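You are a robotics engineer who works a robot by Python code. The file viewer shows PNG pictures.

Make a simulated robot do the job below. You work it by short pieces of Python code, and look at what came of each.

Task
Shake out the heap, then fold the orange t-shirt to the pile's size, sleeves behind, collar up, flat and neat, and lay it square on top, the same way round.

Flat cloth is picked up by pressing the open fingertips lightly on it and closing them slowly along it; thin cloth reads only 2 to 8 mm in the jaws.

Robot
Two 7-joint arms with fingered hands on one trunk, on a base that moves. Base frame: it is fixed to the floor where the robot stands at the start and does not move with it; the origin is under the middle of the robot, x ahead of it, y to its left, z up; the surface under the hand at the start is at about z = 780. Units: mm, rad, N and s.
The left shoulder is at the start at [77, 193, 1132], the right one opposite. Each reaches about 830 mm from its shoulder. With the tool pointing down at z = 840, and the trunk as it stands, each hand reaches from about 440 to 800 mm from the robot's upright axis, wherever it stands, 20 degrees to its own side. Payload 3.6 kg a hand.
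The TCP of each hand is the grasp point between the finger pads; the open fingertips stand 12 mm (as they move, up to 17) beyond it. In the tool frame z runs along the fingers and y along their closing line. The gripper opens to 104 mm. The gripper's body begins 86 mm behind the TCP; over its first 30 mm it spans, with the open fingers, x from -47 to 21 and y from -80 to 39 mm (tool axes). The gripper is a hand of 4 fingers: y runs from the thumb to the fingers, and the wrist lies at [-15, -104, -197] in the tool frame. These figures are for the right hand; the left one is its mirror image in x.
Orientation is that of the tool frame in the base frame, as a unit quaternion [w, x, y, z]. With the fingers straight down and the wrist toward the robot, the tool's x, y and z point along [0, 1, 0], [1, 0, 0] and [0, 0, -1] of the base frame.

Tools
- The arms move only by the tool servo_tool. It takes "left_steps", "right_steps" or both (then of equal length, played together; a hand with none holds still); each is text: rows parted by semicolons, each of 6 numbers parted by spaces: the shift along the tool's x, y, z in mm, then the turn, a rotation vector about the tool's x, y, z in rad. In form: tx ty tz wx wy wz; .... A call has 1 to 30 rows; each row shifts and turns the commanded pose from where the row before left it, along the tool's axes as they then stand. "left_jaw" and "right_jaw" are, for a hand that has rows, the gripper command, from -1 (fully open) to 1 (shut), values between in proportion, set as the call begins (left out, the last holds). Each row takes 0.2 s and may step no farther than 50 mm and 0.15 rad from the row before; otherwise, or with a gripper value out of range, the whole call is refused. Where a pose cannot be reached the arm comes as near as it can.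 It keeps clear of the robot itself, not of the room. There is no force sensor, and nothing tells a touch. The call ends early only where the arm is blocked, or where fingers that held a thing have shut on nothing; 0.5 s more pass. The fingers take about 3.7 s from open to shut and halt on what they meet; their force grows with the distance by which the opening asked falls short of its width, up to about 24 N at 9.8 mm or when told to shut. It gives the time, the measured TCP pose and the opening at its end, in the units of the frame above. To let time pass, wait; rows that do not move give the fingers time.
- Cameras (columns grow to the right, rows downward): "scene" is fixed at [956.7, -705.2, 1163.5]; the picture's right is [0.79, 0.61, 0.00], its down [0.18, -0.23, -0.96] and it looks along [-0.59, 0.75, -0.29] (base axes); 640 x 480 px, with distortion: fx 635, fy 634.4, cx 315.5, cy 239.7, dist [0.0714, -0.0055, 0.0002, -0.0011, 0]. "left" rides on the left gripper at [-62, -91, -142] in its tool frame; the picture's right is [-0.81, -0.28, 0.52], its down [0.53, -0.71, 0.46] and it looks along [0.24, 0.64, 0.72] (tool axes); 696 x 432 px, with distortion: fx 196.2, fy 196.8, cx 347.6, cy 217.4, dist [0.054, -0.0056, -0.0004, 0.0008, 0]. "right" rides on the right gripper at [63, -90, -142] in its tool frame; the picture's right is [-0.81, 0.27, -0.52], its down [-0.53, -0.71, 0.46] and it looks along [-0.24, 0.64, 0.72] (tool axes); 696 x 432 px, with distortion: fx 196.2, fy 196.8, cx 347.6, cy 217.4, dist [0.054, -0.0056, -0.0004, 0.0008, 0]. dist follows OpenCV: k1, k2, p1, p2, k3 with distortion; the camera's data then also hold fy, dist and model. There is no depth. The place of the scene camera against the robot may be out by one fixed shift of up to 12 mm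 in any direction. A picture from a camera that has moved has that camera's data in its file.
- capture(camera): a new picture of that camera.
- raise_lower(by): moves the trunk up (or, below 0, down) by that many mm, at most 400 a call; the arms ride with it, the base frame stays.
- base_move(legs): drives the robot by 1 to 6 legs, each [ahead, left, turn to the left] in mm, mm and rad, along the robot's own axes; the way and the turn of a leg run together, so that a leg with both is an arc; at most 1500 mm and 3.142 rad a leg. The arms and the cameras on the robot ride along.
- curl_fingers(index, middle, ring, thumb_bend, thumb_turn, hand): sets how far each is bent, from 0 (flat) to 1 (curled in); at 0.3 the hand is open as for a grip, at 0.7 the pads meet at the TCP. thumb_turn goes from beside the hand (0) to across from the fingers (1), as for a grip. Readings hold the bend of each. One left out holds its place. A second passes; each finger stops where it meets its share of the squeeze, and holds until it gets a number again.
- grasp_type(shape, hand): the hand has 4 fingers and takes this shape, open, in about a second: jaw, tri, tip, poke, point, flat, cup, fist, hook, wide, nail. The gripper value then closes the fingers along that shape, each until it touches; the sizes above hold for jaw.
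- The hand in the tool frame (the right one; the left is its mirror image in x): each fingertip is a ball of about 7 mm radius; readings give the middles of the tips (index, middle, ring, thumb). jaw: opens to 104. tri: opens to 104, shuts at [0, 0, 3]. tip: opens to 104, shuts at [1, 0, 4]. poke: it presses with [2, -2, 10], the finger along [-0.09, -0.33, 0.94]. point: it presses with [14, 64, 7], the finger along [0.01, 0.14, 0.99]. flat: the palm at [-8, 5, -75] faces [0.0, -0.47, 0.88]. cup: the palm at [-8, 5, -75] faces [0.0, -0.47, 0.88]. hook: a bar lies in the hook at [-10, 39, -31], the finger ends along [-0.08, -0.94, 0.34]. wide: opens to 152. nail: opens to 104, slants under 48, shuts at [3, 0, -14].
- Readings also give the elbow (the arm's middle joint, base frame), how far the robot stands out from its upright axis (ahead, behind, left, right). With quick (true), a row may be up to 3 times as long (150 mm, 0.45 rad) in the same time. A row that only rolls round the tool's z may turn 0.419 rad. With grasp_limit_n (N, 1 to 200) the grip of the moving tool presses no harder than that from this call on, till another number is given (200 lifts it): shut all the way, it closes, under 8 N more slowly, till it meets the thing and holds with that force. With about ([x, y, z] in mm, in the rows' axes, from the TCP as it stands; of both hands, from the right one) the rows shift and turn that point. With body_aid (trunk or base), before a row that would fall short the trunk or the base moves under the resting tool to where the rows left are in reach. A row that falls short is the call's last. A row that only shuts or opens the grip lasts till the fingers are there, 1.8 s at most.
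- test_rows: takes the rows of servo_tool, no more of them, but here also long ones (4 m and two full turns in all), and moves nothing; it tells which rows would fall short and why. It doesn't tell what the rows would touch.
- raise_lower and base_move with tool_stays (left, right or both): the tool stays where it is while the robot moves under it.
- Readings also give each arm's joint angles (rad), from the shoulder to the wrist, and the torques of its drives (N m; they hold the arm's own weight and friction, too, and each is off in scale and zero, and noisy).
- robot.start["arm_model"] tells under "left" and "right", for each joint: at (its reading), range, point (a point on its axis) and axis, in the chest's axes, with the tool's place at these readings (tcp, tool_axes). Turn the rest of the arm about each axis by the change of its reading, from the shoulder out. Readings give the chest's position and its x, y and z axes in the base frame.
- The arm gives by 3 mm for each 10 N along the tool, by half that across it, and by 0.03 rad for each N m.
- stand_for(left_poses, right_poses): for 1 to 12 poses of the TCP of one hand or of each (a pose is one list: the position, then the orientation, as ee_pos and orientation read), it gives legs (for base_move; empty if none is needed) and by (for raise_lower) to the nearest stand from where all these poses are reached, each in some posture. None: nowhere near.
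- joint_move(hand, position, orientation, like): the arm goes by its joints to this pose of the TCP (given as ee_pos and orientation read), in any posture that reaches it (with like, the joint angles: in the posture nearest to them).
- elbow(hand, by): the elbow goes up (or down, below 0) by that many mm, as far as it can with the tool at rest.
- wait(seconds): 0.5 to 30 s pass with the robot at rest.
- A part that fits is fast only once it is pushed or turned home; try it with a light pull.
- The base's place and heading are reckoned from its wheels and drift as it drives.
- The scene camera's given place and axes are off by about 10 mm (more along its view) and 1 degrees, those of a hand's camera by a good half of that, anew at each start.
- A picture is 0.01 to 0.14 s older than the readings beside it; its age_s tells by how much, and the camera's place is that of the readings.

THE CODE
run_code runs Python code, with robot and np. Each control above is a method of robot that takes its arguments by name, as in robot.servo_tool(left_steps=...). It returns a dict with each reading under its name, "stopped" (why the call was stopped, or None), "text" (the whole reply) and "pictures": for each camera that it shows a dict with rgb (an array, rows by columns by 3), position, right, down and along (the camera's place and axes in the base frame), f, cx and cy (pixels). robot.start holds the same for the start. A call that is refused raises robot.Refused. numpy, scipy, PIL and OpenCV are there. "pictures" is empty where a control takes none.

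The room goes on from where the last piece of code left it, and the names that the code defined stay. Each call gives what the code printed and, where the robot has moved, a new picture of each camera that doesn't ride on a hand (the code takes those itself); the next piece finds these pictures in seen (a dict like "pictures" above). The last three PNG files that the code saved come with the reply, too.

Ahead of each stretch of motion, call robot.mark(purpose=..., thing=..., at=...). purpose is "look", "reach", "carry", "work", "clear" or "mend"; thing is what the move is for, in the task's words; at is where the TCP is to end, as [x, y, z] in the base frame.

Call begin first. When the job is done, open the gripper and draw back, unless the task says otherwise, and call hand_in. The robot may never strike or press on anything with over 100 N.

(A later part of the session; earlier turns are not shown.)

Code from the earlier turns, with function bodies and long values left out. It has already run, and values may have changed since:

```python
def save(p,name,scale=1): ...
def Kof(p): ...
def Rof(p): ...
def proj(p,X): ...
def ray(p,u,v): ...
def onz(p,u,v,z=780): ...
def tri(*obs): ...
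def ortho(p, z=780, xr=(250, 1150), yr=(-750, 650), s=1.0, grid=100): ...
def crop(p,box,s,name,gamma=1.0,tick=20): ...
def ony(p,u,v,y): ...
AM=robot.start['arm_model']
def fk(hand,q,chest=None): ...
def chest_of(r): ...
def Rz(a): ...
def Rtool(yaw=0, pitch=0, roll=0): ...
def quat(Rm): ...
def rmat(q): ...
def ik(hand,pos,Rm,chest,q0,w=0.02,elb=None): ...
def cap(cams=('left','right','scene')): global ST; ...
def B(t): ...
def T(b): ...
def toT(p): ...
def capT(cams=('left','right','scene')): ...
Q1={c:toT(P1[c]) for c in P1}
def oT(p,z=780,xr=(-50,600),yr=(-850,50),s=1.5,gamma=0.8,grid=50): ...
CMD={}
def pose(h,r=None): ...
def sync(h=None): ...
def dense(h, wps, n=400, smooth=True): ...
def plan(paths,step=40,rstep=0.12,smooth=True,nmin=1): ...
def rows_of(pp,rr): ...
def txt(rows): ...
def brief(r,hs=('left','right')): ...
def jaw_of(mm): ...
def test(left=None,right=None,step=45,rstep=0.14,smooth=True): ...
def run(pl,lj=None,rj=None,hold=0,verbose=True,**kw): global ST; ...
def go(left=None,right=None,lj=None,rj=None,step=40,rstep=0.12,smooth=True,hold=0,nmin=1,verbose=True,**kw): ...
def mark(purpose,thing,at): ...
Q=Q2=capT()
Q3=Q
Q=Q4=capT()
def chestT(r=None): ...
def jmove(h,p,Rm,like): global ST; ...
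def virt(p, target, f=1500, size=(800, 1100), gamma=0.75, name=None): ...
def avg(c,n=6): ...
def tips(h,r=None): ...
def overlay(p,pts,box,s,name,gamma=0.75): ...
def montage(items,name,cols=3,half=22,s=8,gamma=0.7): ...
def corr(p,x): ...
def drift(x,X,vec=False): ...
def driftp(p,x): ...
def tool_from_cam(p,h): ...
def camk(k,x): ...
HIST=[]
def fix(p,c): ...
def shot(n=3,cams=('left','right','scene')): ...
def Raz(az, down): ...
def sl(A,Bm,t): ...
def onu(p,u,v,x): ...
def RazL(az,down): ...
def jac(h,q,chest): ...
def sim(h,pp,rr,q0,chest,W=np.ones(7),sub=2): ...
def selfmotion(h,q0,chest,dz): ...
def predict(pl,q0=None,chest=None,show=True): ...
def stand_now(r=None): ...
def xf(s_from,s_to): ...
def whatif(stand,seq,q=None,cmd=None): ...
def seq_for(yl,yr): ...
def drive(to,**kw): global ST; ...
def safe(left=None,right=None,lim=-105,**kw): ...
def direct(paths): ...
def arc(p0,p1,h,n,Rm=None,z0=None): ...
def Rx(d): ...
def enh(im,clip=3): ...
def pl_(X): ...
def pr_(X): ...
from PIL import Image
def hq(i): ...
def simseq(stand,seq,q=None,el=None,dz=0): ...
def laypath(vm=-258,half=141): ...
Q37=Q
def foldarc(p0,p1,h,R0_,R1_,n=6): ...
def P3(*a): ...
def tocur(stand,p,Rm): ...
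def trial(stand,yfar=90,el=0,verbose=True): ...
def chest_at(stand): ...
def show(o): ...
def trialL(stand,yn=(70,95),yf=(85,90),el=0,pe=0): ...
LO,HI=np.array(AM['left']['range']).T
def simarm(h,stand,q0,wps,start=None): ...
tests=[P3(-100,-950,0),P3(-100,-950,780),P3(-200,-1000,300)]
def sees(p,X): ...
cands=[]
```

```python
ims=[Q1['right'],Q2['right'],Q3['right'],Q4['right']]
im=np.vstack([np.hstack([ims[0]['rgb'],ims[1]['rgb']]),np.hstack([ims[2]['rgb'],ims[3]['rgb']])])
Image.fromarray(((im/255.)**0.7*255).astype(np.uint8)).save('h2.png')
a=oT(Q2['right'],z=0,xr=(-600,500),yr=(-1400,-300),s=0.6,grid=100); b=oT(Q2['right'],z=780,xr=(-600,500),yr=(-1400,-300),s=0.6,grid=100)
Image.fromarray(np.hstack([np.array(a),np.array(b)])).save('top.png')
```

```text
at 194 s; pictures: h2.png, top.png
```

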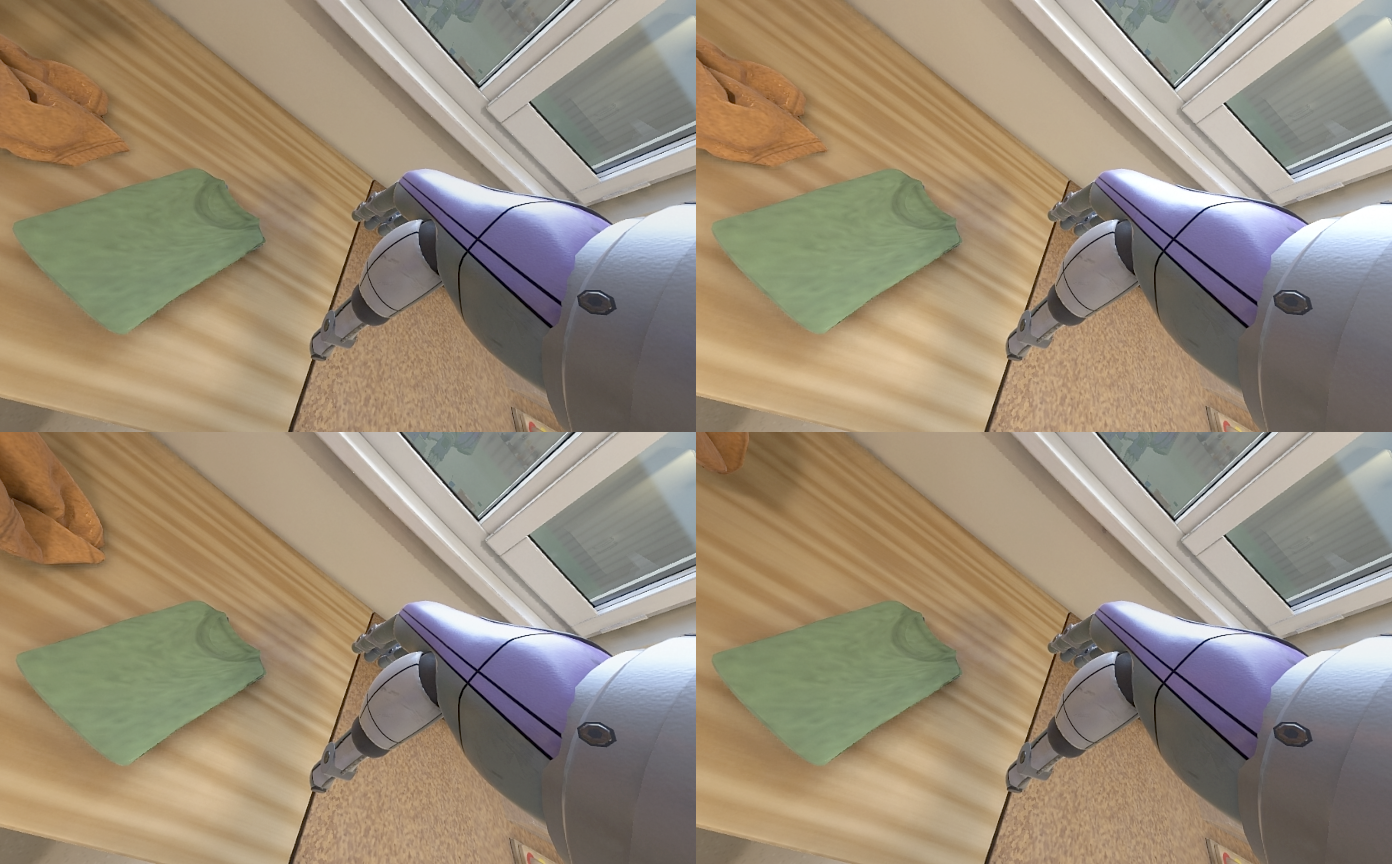

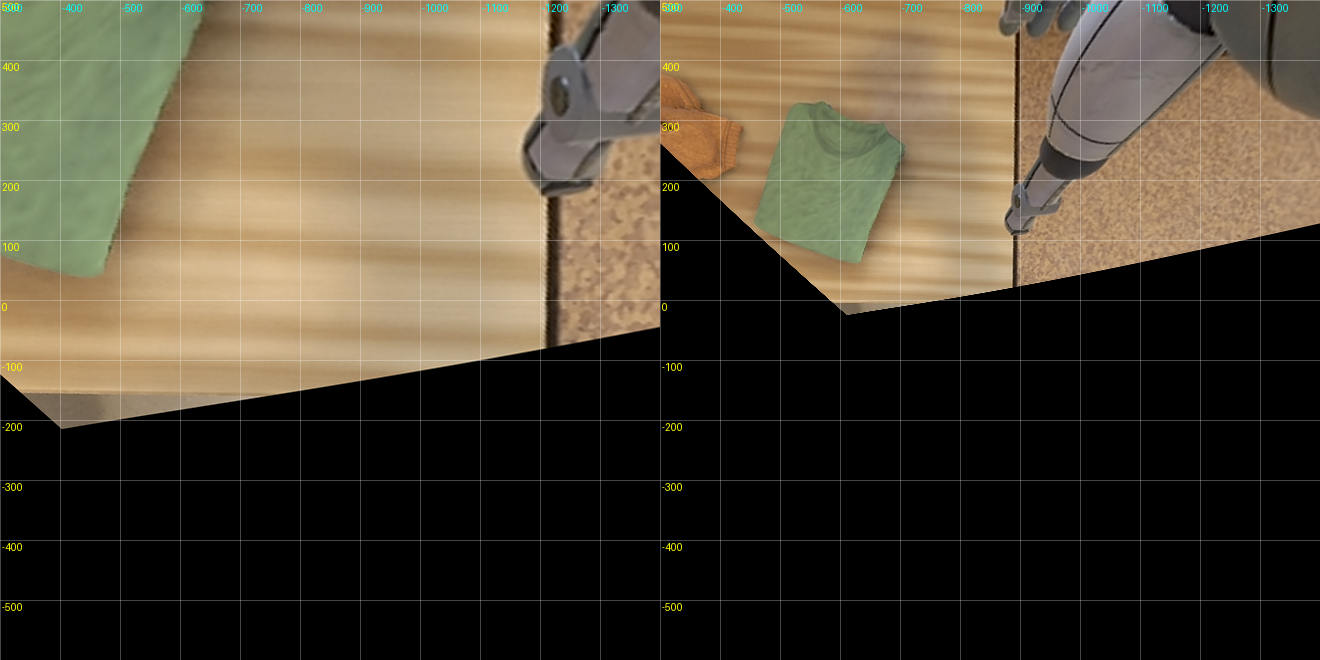

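```python
a=oT(Q37['left'],z=0,xr=(-600,500),yr=(-1400,100),s=0.6,grid=100); b=oT(Q37['right'],z=0,xr=(-600,500),yr=(-1400,100),s=0.6,grid=100)
Image.fromarray(np.vstack([np.array(a),np.array(b)])).save('top.png')
def trialR(stand,el=0):
    stand=np.array(stand,float)
    preL=tocur(stand,P3(370,-365,900),Rtool(-80,0)); preR=tocur(stand,P3(95,-450,880),Rtool(70,0))
    o0,q=simseq(stand_now(),[('rel',{'left':[(P3(26,-113,803),None),(P3(10,-125,850),None),(P3(110,-220,910),Rtool(-30,8)),preL],'right':[(P3(26,-395,803),None),(P3(12,-400,850),None),(P3(5,-440,880),Rtool(40,5)),preR]})])
    seq=([('elbow','left',el)] if el else [])+[
      ('Rgrip',{'right':[(P3(95,-458,792),Rtool(70,0))],'left':[(P3(385,-402,792),Rtool(-85,0))]}),
      ('Rfold',{'right':foldarc((95,-458,792),(70,-235,804),105,Rtool(70,0),Rtool(105,-10)),'left':foldarc((385,-402,792),(385,-306,800),48,Rtool(-85,0),Rtool(-90,5))})]
    o,q=simseq(stand,seq,q)
    print('==',stand,preL[0].round(),preR[0].round()); show(o0+o); return q
for st in ((-200,-520,0.1),(-210,-560,0.2),(-220,-480,0.0)):
    trialR(st)
```

```text
== [-2.0e+02 -5.2e+02  1.0e-01] [ 236. -367.  900.] [ -28. -482.  880.]
    rel left {'err': 0.0, 'ev': -118, 'wv': -110, 'ez': 900, 'wr': 501, 'er': 393, 'q': [1.53, 0.4, -0.6, 1.31, 1.34, -1.64, -0.9]}
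    rel right {'err': 10.8, 'ev': -620, 'wv': -423, 'ez': 845, 'wr': 231, 'er': 296, 'q': [0.86, 0.15, -0.72, 2.49, 0.58, -1.93, 0.08]}
    Rgrip right {'err': 0.0, 'ev': -740, 'wv': -554, 'ez': 835, 'wr': 276, 'er': 297, 'q': [0.65, 0.33, -0.77, 2.42, 0.45, -1.58, -0.07]}
    Rgrip left {'err': 0.0, 'ev': -198, 'wv': -272, 'ez': 968, 'wr': 626, 'er': 425, 'q': [1.47, 0.26, -0.68, 1.03, 1.28, -1.47, -1.17]}
    Rfold right {'err': 0.0, 'ev': -561, 'wv': -297, 'ez': 837, 'wr': 280, 'er': 265, 'q': [1.16, -0.32, -1.14, 1.56, 0.66, -1.61, -0.32]}
    Rfold left {'err': 0.0, 'ev': -193, 'wv': -185, 'ez': 973, 'wr': 635, 'er': 430, 'q': [1.53, 0.36, -0.59, 0.8, 1.42, -1.6, -1.51]}
== [-2.1e+02 -5.6e+02  2.0e-01] [ 264. -383.  900.] [ -10. -471.  880.]
    rel left {'err': 0.0, 'ev': -118, 'wv': -111, 'ez': 901, 'wr': 502, 'er': 394, 'q': [1.64, 0.29, -0.64, 1.06, 1.35, -1.65, -1.07]}
    rel right {'err': 4.1, 'ev': -622, 'wv': -423, 'ez': 1056, 'wr': 230, 'er': 393, 'q': [1.96, 0.55, -1.69, 2.48, 0.8, -1.18, 1.03]}
    Rgrip right {'err': 0.0, 'ev': -816, 'wv': -556, 'ez': 1032, 'wr': 283, 'er': 476, 'q': [1.76, 0.58, -1.85, 2.38, 0.5, -1.08, 1.0]}
    Rgrip left {'err': 0.0, 'ev': -239, 'wv': -272, 'ez': 1001, 'wr': 652, 'er': 422, 'q': [1.6, 0.13, -0.71, 0.71, 1.3, -1.47, -1.37]}
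    Rfold right {'err': 0.0, 'ev': -574, 'wv': -297, 'ez': 1059, 'wr': 289, 'er': 379, 'q': [1.92, -0.24, -1.77, 1.44, 1.36, -0.93, 0.1]}
    Rfold left {'err': 10.5, 'ev': -251, 'wv': -188, 'ez': 1005, 'wr': 660, 'er': 426, 'q': [1.77, 0.19, -0.83, 0.28, 1.56, -1.58, -1.79]}
== [-220. -480.    0.] [ 239. -348.  900.] [ -12. -489.  880.]
    rel left {'err': 0.0, 'ev': -118, 'wv': -111, 'ez': 901, 'wr': 501, 'er': 394, 'q': [1.52, 0.43, -0.57, 1.32, 1.32, -1.61, -0.84]}
    rel right {'err': 7.1, 'ev': -622, 'wv': -423, 'ez': 1040, 'wr': 231, 'er': 393, 'q': [1.77, 0.66, -1.49, 2.48, 0.95, -1.16, 0.62]}
    Rgrip right {'err': 0.0, 'ev': -844, 'wv': -556, 'ez': 1002, 'wr': 303, 'er': 476, 'q': [1.58, 0.71, -1.63, 2.37, 0.68, -1.01, 0.54]}
    Rgrip left {'err': 0.0, 'ev': -180, 'wv': -272, 'ez': 967, 'wr': 630, 'er': 429, 'q': [1.46, 0.29, -0.65, 1.03, 1.26, -1.43, -1.12]}
    Rfold right {'err': 0.0, 'ev': -583, 'wv': -297, 'ez': 1021, 'wr': 306, 'er': 378, 'q': [1.78, -0.19, -1.68, 1.6, 1.27, -1.07, -0.03]}
    Rfold left {'err': 0.0, 'ev': -170, 'wv': -185, 'ez': 972, 'wr': 641, 'er': 434, 'q': [1.49, 0.42, -0.56, 0.87, 1.41, -1.57, -1.43]}
at 194 s; pictures: top.png
```

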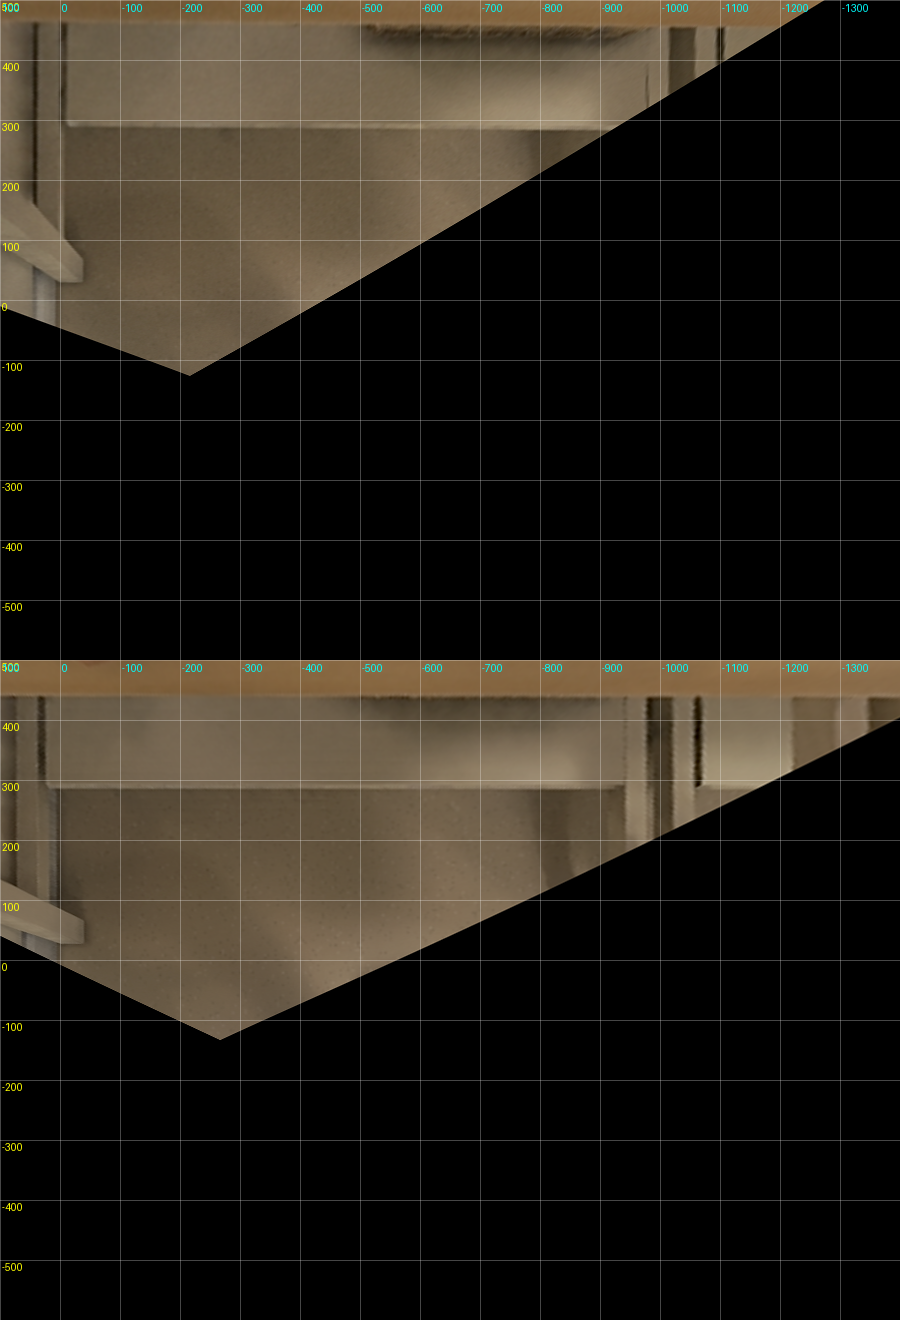

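```python
mark('carry','lay the orange t-shirt face down on the table',np.array([26,-117,804.]))
pl=safe(left=[(P3(26,-117,804),None)],right=[(P3(27,-399,804),None)],step=7)
r=run(pl,verbose=False)
mark('clear','the orange t-shirt',np.array([20,-125,860.]))
r=go(left=[(P3(23,-117,807),None)],right=[(P3(24,-399,807),None)],lj=34,rj=34,nmin=2,hold=3,verbose=False)
pl=safe(left=[(P3(18,-122,845),None),(P3(75,-190,915),Rtool(-25,10))],right=[(P3(22,-401,845),None),(P3(60,-430,900),Rtool(40,5))],step=28)
r=run(pl)
Q=shot(3); Q38=Q
save(Q['scene'],'s.png',2)
a=oT(Q['left'],z=786,xr=(-50,480),yr=(-560,20),s=1.2); b=oT(Q['right'],z=786,xr=(-50,480),yr=(-560,20),s=1.2)
Image.fromarray(np.hstack([np.array(a),np.array(b)])).save('top.png')
```

```text
left rows 2 elbow v max -199.0 z min 894.0 end [-381. -201.  895.] wrist v max -112.0 err 0.0 q [ 0.17  0.62  0.51  2.11  0.99 -1.08 -0.54]
right rows 2 elbow v max -642.0 z min 1013.0 end [  74. -642. 1020.] wrist v max -426.0 err 0.0 q [ 1.76 -0.08 -1.9   2.01  0.43 -1.99  1.96]
left rows 6 elbow v max -119.0 z min 902.0 end [-299. -119.  955.] wrist v max -106.0 err 0.0 q [ 0.57  0.94  0.28  2.09  1.36 -1.32 -0.3 ]
right rows 6 elbow v max -627.0 z min 1065.0 end [ 117. -770. 1128.] wrist v max -427.0 err 0.0 q [ 2.11  0.35 -1.75  2.32  0.71 -1.42  1.59]
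left T [  74.  -190.   915.9] err [-1.   0.   0.9] 0.012 open 36.0 elbow [-298. -118.  958.] q [ 0.57  0.95  0.27  2.09  1.36 -1.33 -0.29]
right T [  60.9 -430.7  899.2] err [ 0.9 -0.7 -0.8] 0.004 open 33.4 elbow [ 115. -775. 1099.] q [ 2.    0.37 -1.66  2.32  0.68 -1.48  1.51]
t 198.3 stopped None trunk [-366.0, 170.0]
at 198 s; pictures: scene, s.png, top.png
```

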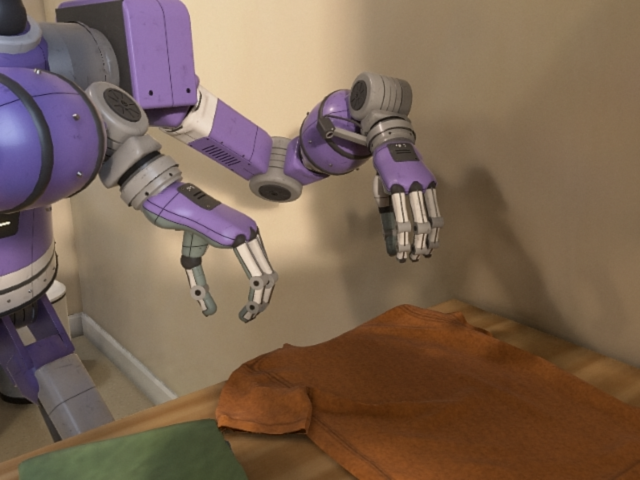

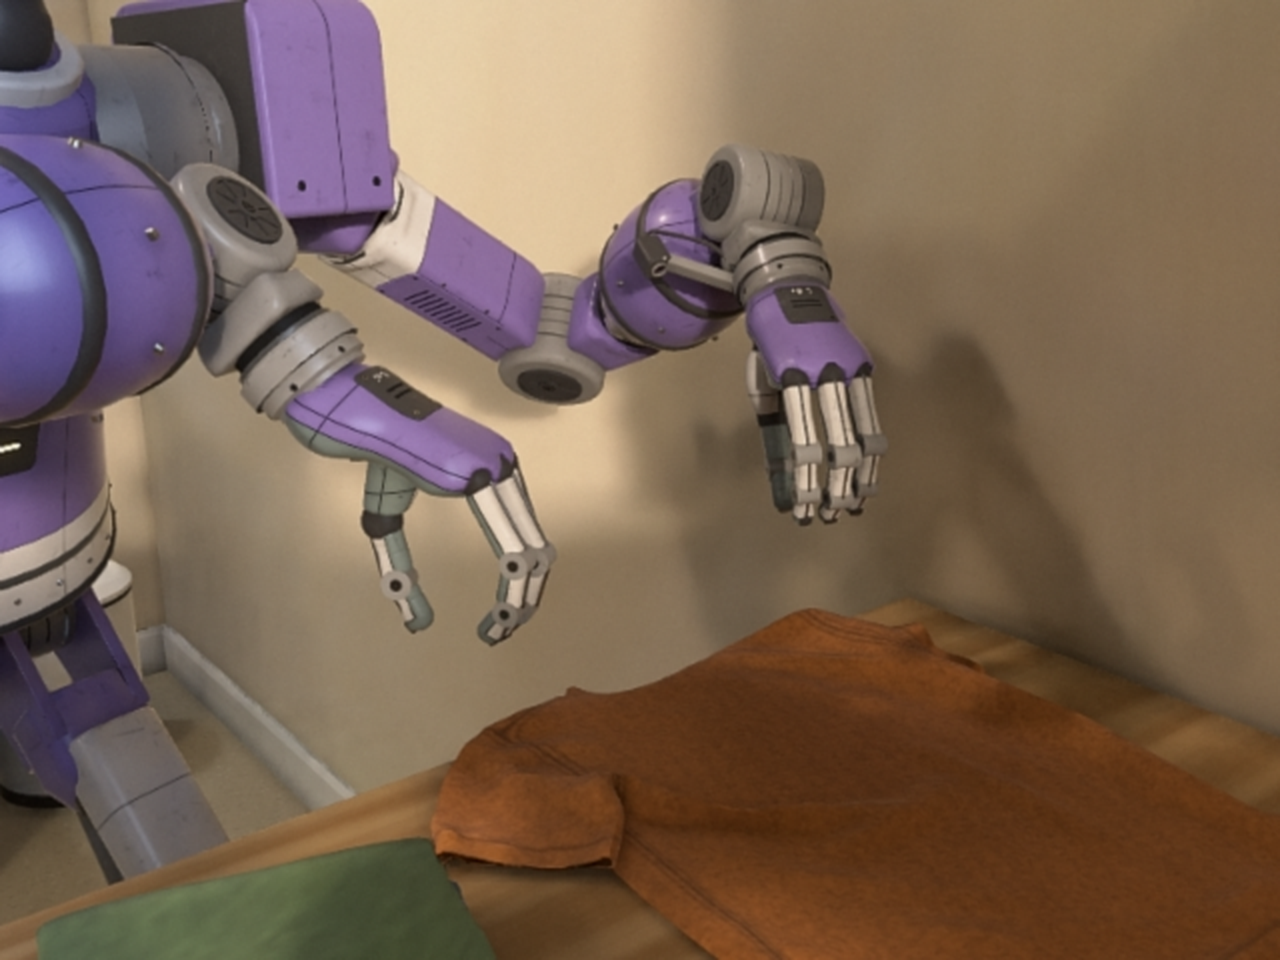

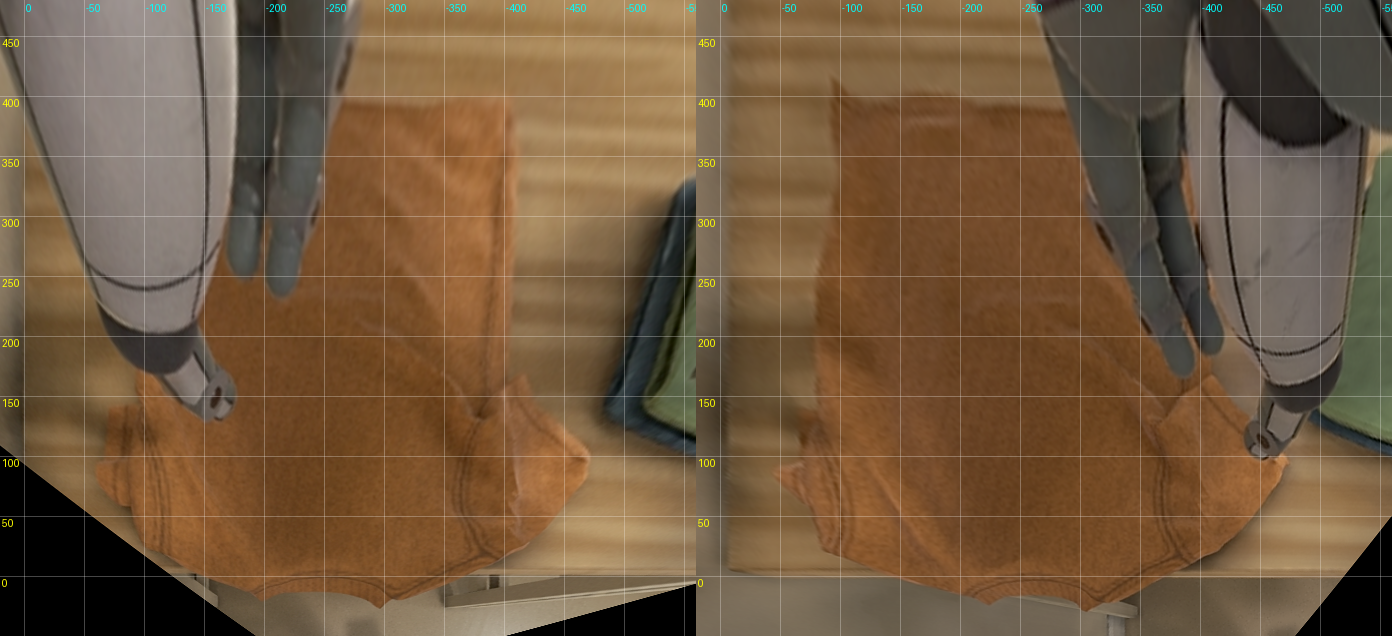

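```python
a=oT(Q['left'],z=790,xr=(-30,200),yr=(-200,0),s=3.4,gamma=0.65); b=oT(Q['right'],z=790,xr=(-30,200),yr=(-200,0),s=3.4,gamma=0.65)
Image.fromarray(np.hstack([enh(np.array(a),2),enh(np.array(b),2)])).save('top.png')
crop(Q['scene'],(370,280,530,370),8,'cl.png',gamma=0.6)
Image.fromarray(np.vstack([Q['left']['rgb'],Q['right']['rgb']]).astype(np.uint8)).resize((1044,1296)).save('lr.png')
```

```text
at 198 s; pictures: top.png, cl.png, lr.png
```

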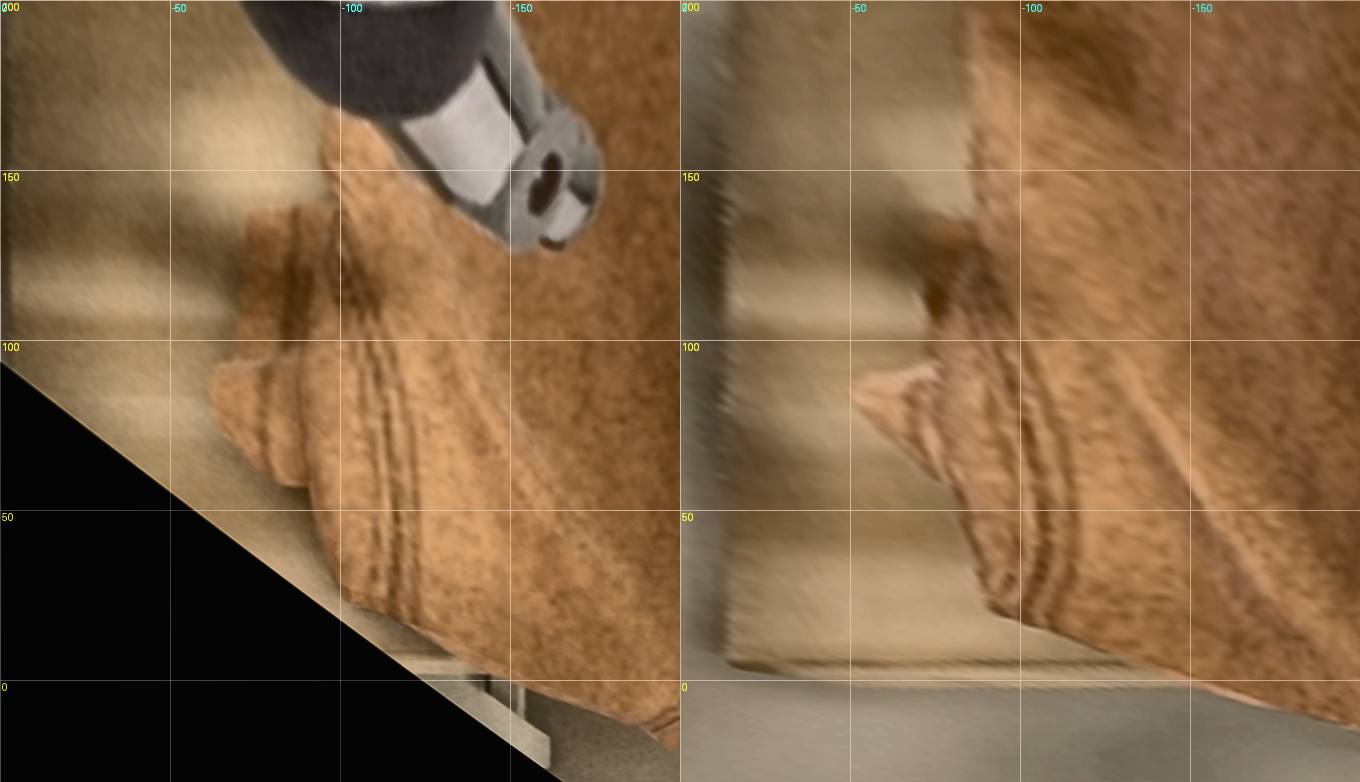

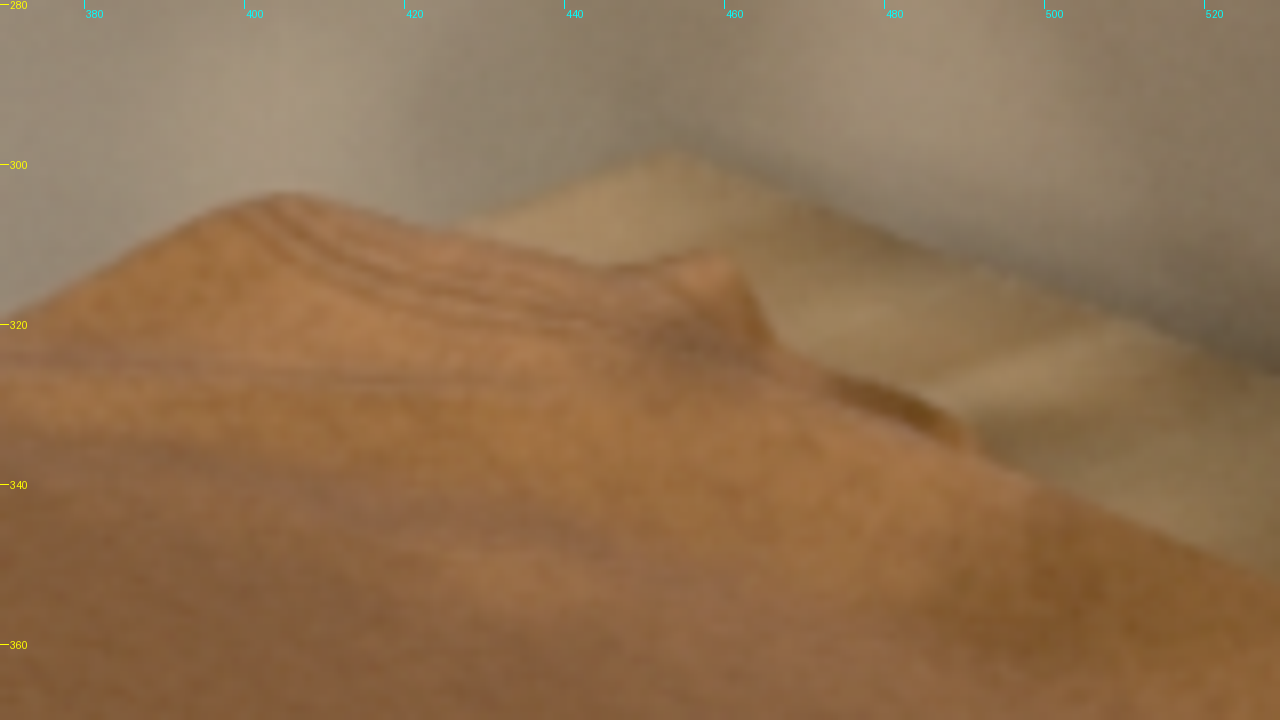

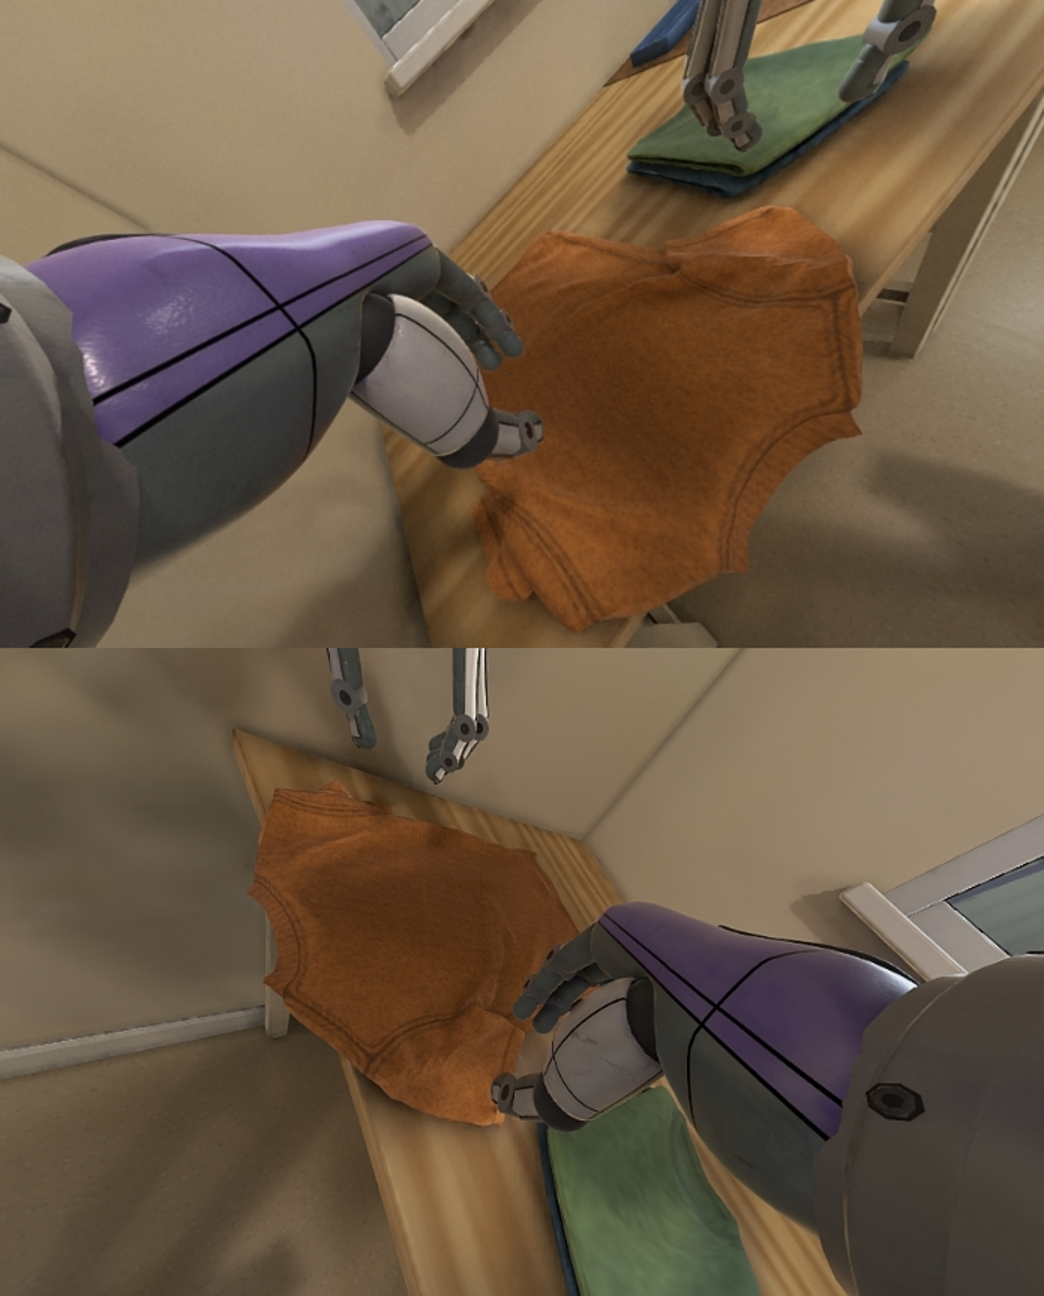

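```python
L=Q['left'];R_=Q['right'];S=Q['scene']
crop(L,(420,100,600,240),7,'cl.png',gamma=0.7)
crop(R_,(230,210,390,340),7,'cr.png',gamma=0.7)
crop(S,(190,330,350,460),7,'cs.png',gamma=0.7)
```

```text
at 198 s; pictures: cl.png, cr.png, cs.png
```

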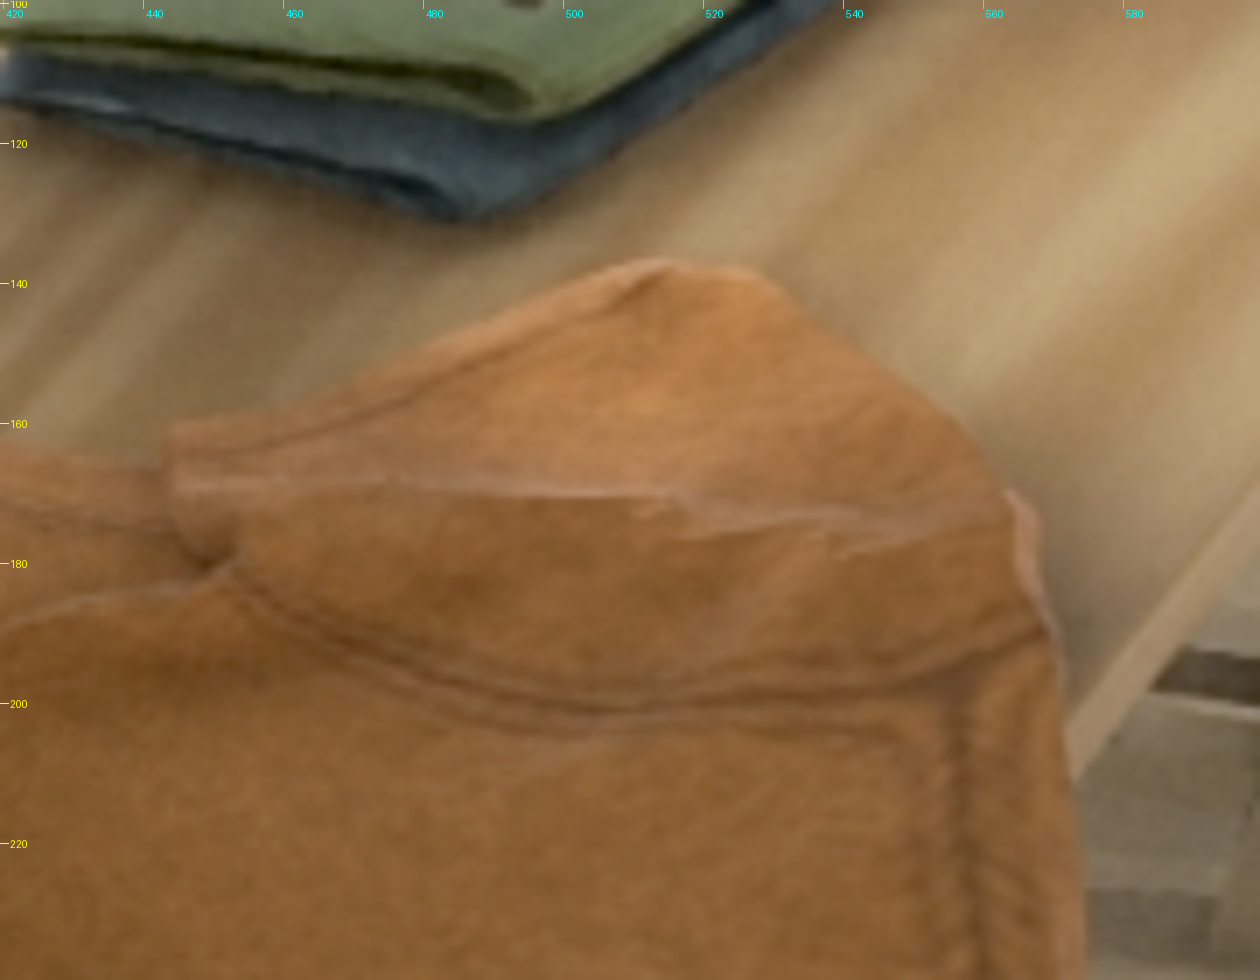

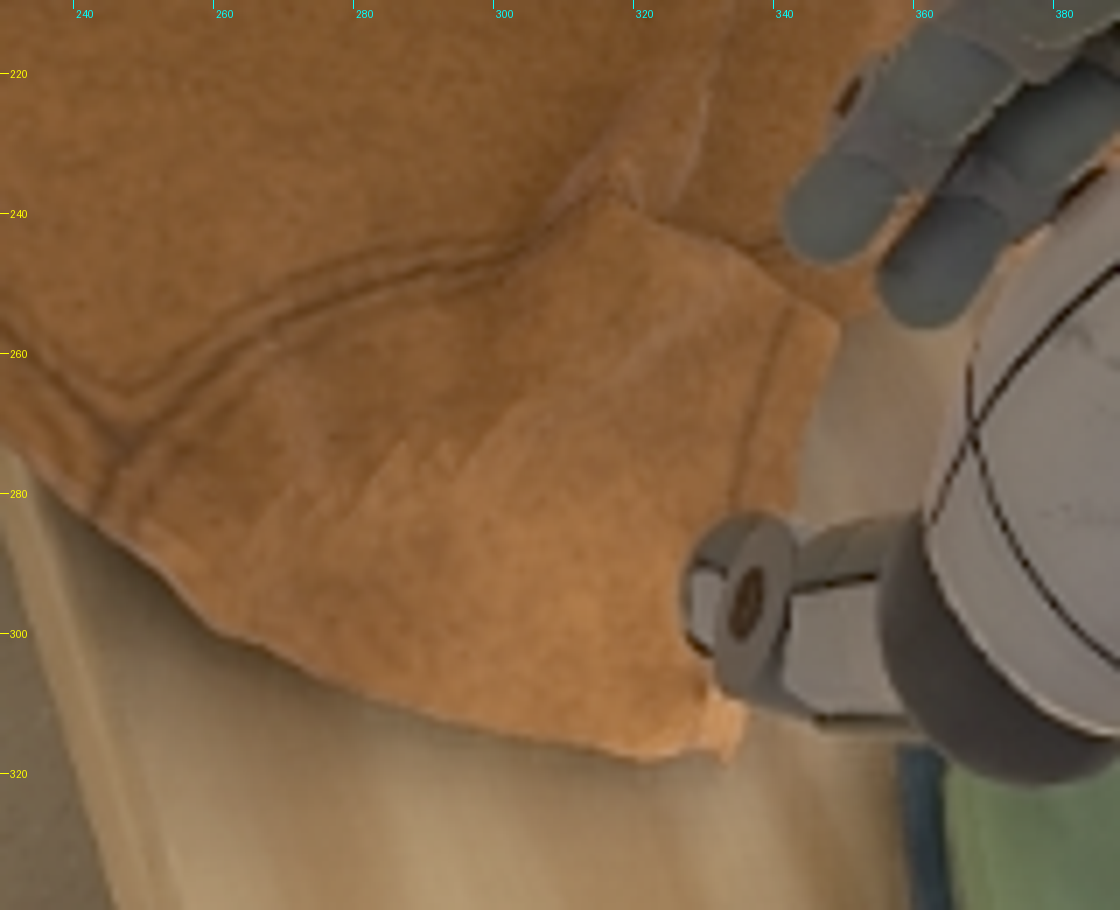

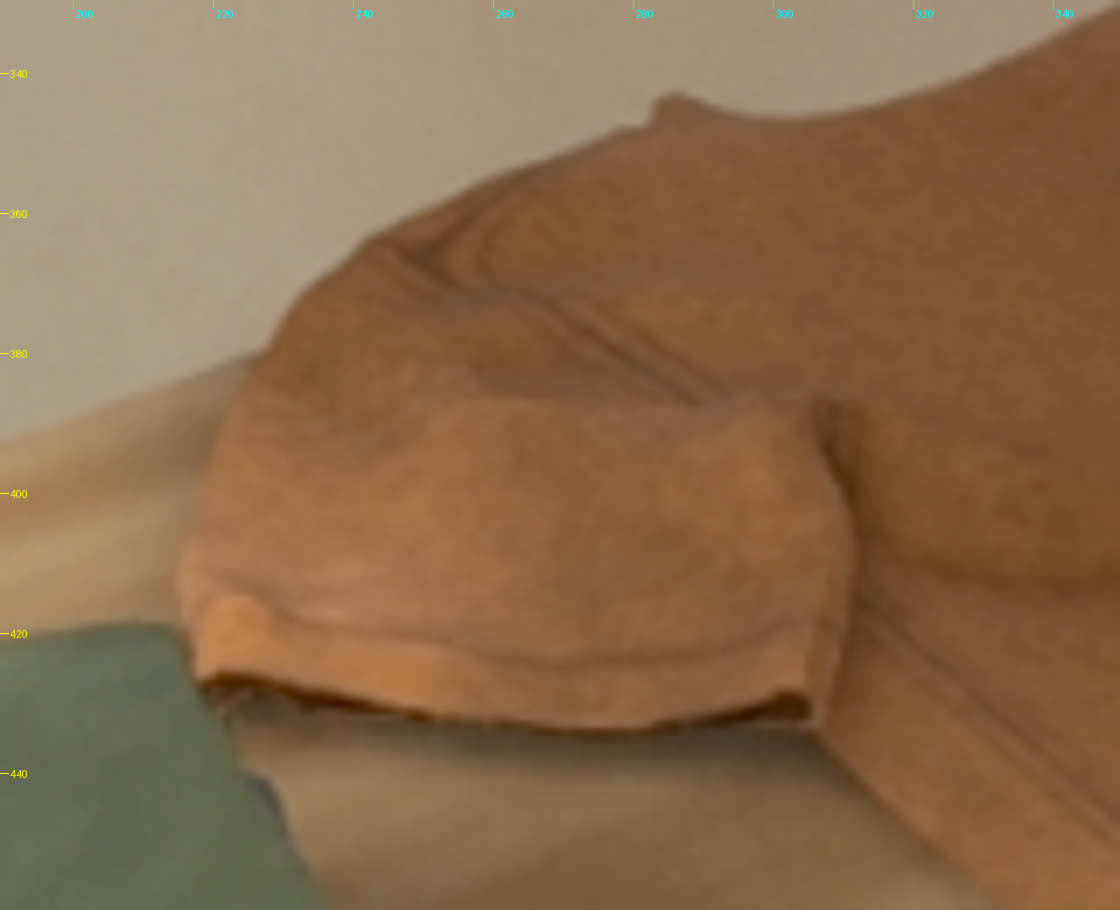

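```python
k=1/1.5
print('cuff top',tri((R_,333,318),(S,217.5,427)), tri((L,518,138),(R_,333,318)))
print('cuff low',tri((R_,349,256),(S,305,427)), tri((L,444,161),(R_,349,256)))
print('R junction',tri((L,556,196),(R_,247,272),(S,250,367)))
print('R armpit',tri((L,452,180),(R_,317,238)))
print('R neck',tri((L,862*k,434*k),(R_,264*k,(984-648)*k)))
print('L neck',tri((L,746*k,572*k),(R_,248*k,(892-648)*k)))
print('L shoulder corner',tri((L,581*k,630*k),(R_,274*k,(790-648)*k)))
print('L cuff top',tri((L,492*k,583*k),(R_,335*k,(783-648)*k)))
print('hem R',onz(L,548*k,232*k,786).round(),'hem L',onz(R_,535*k,(851-648)*k,786).round())
print('pile NL blue',onz(L,485,131,782).round(),' green',onz(L,497,116,800).round())
```

```text
cuff top (array([  94.7, -471.2,  786.7]), [2.2, 2.2]) (array([  95.5, -473.7,  781.9]), [0.9, 0.9])
cuff low (array([ 161.3, -408.3,  794.1]), [2.0, 2.0]) (array([ 162.3, -409.7,  791.6]), [0.0, 0.0])
R junction (array([  17.2, -380.3,  791.7]), [0.7, 1.7, 1.3])
R armpit (array([ 117.4, -368.4,  800.5]), [2.4, 2.4])
R neck (array([ -27.2, -300.3,  774.7]), [0.8, 0.8])
L neck (array([ -18.8, -197. ,  757.1]), [0.6, 0.6])
L shoulder corner (array([  17.3, -109.6,  800.2]), [1.6, 1.6])
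L cuff top (array([ 76.5, -70.8, 799.7]), [1.0, 1.0])
hem R [ 380. -405.  786.] hem L [414. -91. 786.]
pile NL blue [ 145. -488.  782.]  green [ 133. -498.  800.]
at 198 s; pictures: none, as the robot has not moved
```

```python
SR=np.array([-222,-490,0.03])
preL=tocur(SR,P3(362,-368,890),Rtool(-82,0))
mark('reach','right cuff and right hem corner of the orange t-shirt',np.array([362,-368,890.]))
pl=safe(left=[(P3(150,-275,925),Rtool(-48,6)),preL],right=[(P3(72,-443,890),Rtool(52,3)),(P3(84,-452,870),Rtool(64,0))],step=36)
r=run(pl,lj=24,rj=24)
drive(SR,tool_stays='right')
Q=shot(3); Q39=Q
a=oT(Q['left'],z=786,xr=(-50,480),yr=(-600,-20),s=1.2); b=oT(Q['right'],z=786,xr=(-50,480),yr=(-600,-20),s=1.2)
Image.fromarray(np.hstack([np.array(a),np.array(b)])).save('top.png')
Image.fromarray(np.vstack([Q['left']['rgb'],Q['right']['rgb']]).astype(np.uint8)).resize((1044,1296)).save('lr.png')
```

```text
left rows 7 elbow v max -113.0 z min 965.0 end [ -50. -214.  992.] wrist v max -133.0 err 0.0 q [ 1.52  0.42 -0.61  1.29  1.34 -1.6  -0.9 ]
right rows 7 elbow v max -787.0 z min 1101.0 end [ 105. -834. 1109.] wrist v max -527.0 err 0.0 q [ 2.04  0.56 -1.73  2.19  0.9  -1.    0.92]
left T [ 238.5 -359.3  889.8] err [-0.6 -0.5 -0.2] 0.009 open 23.5 elbow [ -48. -216.  992.] q [ 1.52  0.41 -0.6   1.28  1.34 -1.61 -0.9 ]
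right T [  85.  -452.7  869.2] err [ 1.  -0.7 -0.8] 0.004 open 23.5 elbow [ 106. -834. 1109.] q [ 2.04  0.56 -1.74  2.19  0.9  -1.    0.92]
t 200.2 stopped None trunk [-366.0, 170.0]
stand [-2.34109e+02 -4.96293e+02  5.30000e-02] None
left T [ 346.9 -367.1  889.7] err [0. 0. 0.] 0.0 open 23.5 elbow [  85. -179.  991.] q [ 1.52  0.41 -0.6   1.29  1.33 -1.61 -0.9 ]
right T [  87.6 -453.   868.9] err [0. 0. 0.] 0.0 open 23.5 elbow [ 129. -830. 1099.] q [ 2.    0.62 -1.77  2.48  0.78 -1.08  0.98]
t 202.9 stopped None trunk [-366.0, 170.0]
at 203 s; pictures: scene, top.png, lr.png
```

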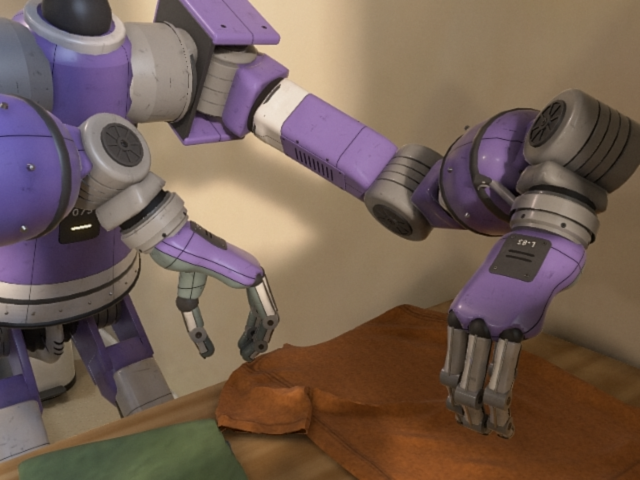

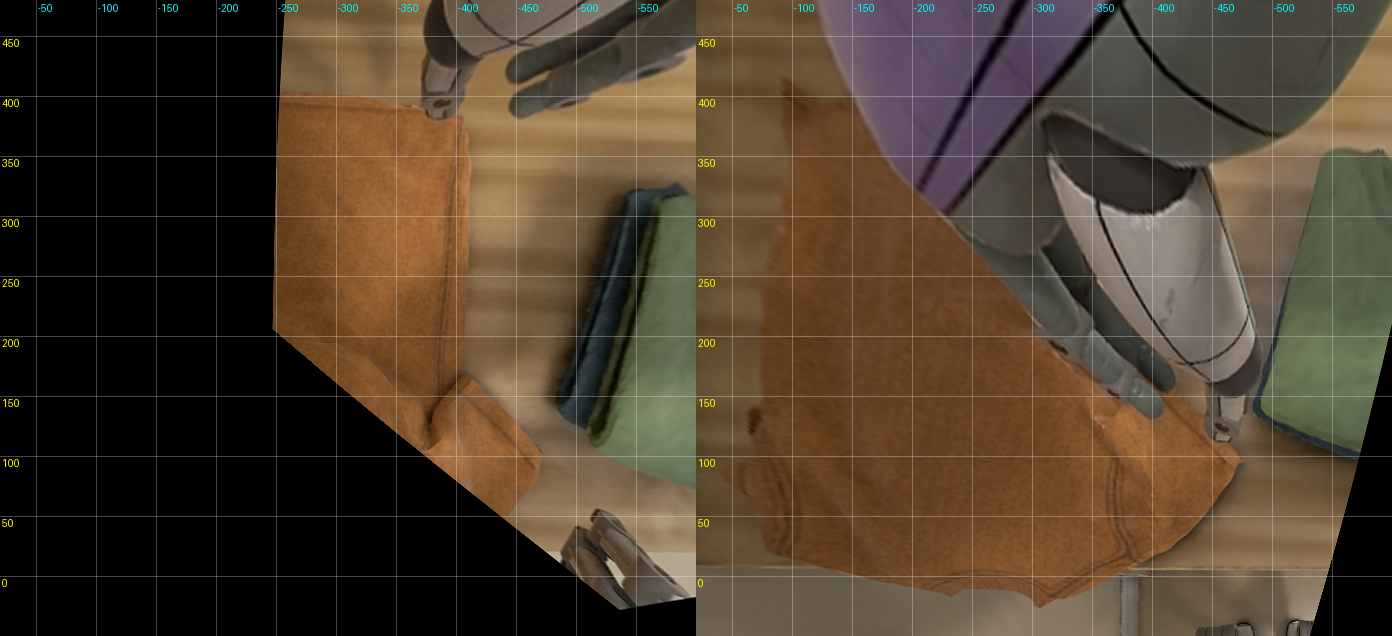

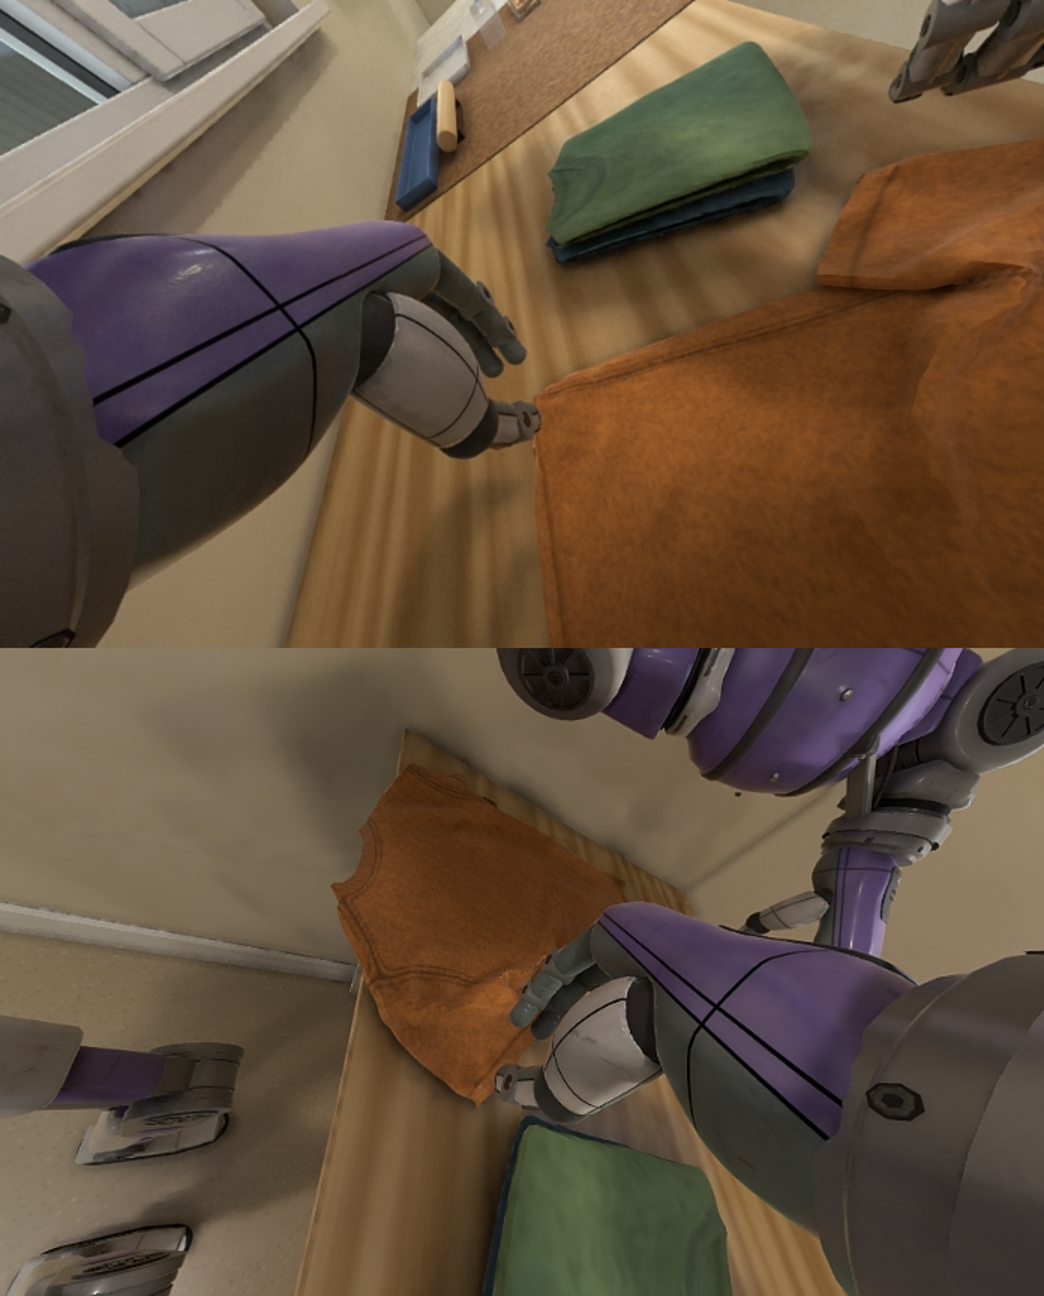

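```python
L=Q['left'];R_=Q['right'];S=Q['scene']
crop(L,(320,230,440,432),6,'cl.png',gamma=0.65)
a=oT(L,z=786,xr=(300,430),yr=(-440,-240),s=6,gamma=0.65,grid=10); a.save('top.png')
a=oT(L,z=786,xr=(40,190),yr=(-520,-370),s=4.5,gamma=0.65,grid=10); b=oT(R_,z=786,xr=(40,190),yr=(-520,-370),s=4.5,gamma=0.65,grid=10)
Image.fromarray(np.hstack([np.array(a),np.array(b)])).save('top2.png')
```

```text
at 203 s; pictures: cl.png, top.png, top2.png
```

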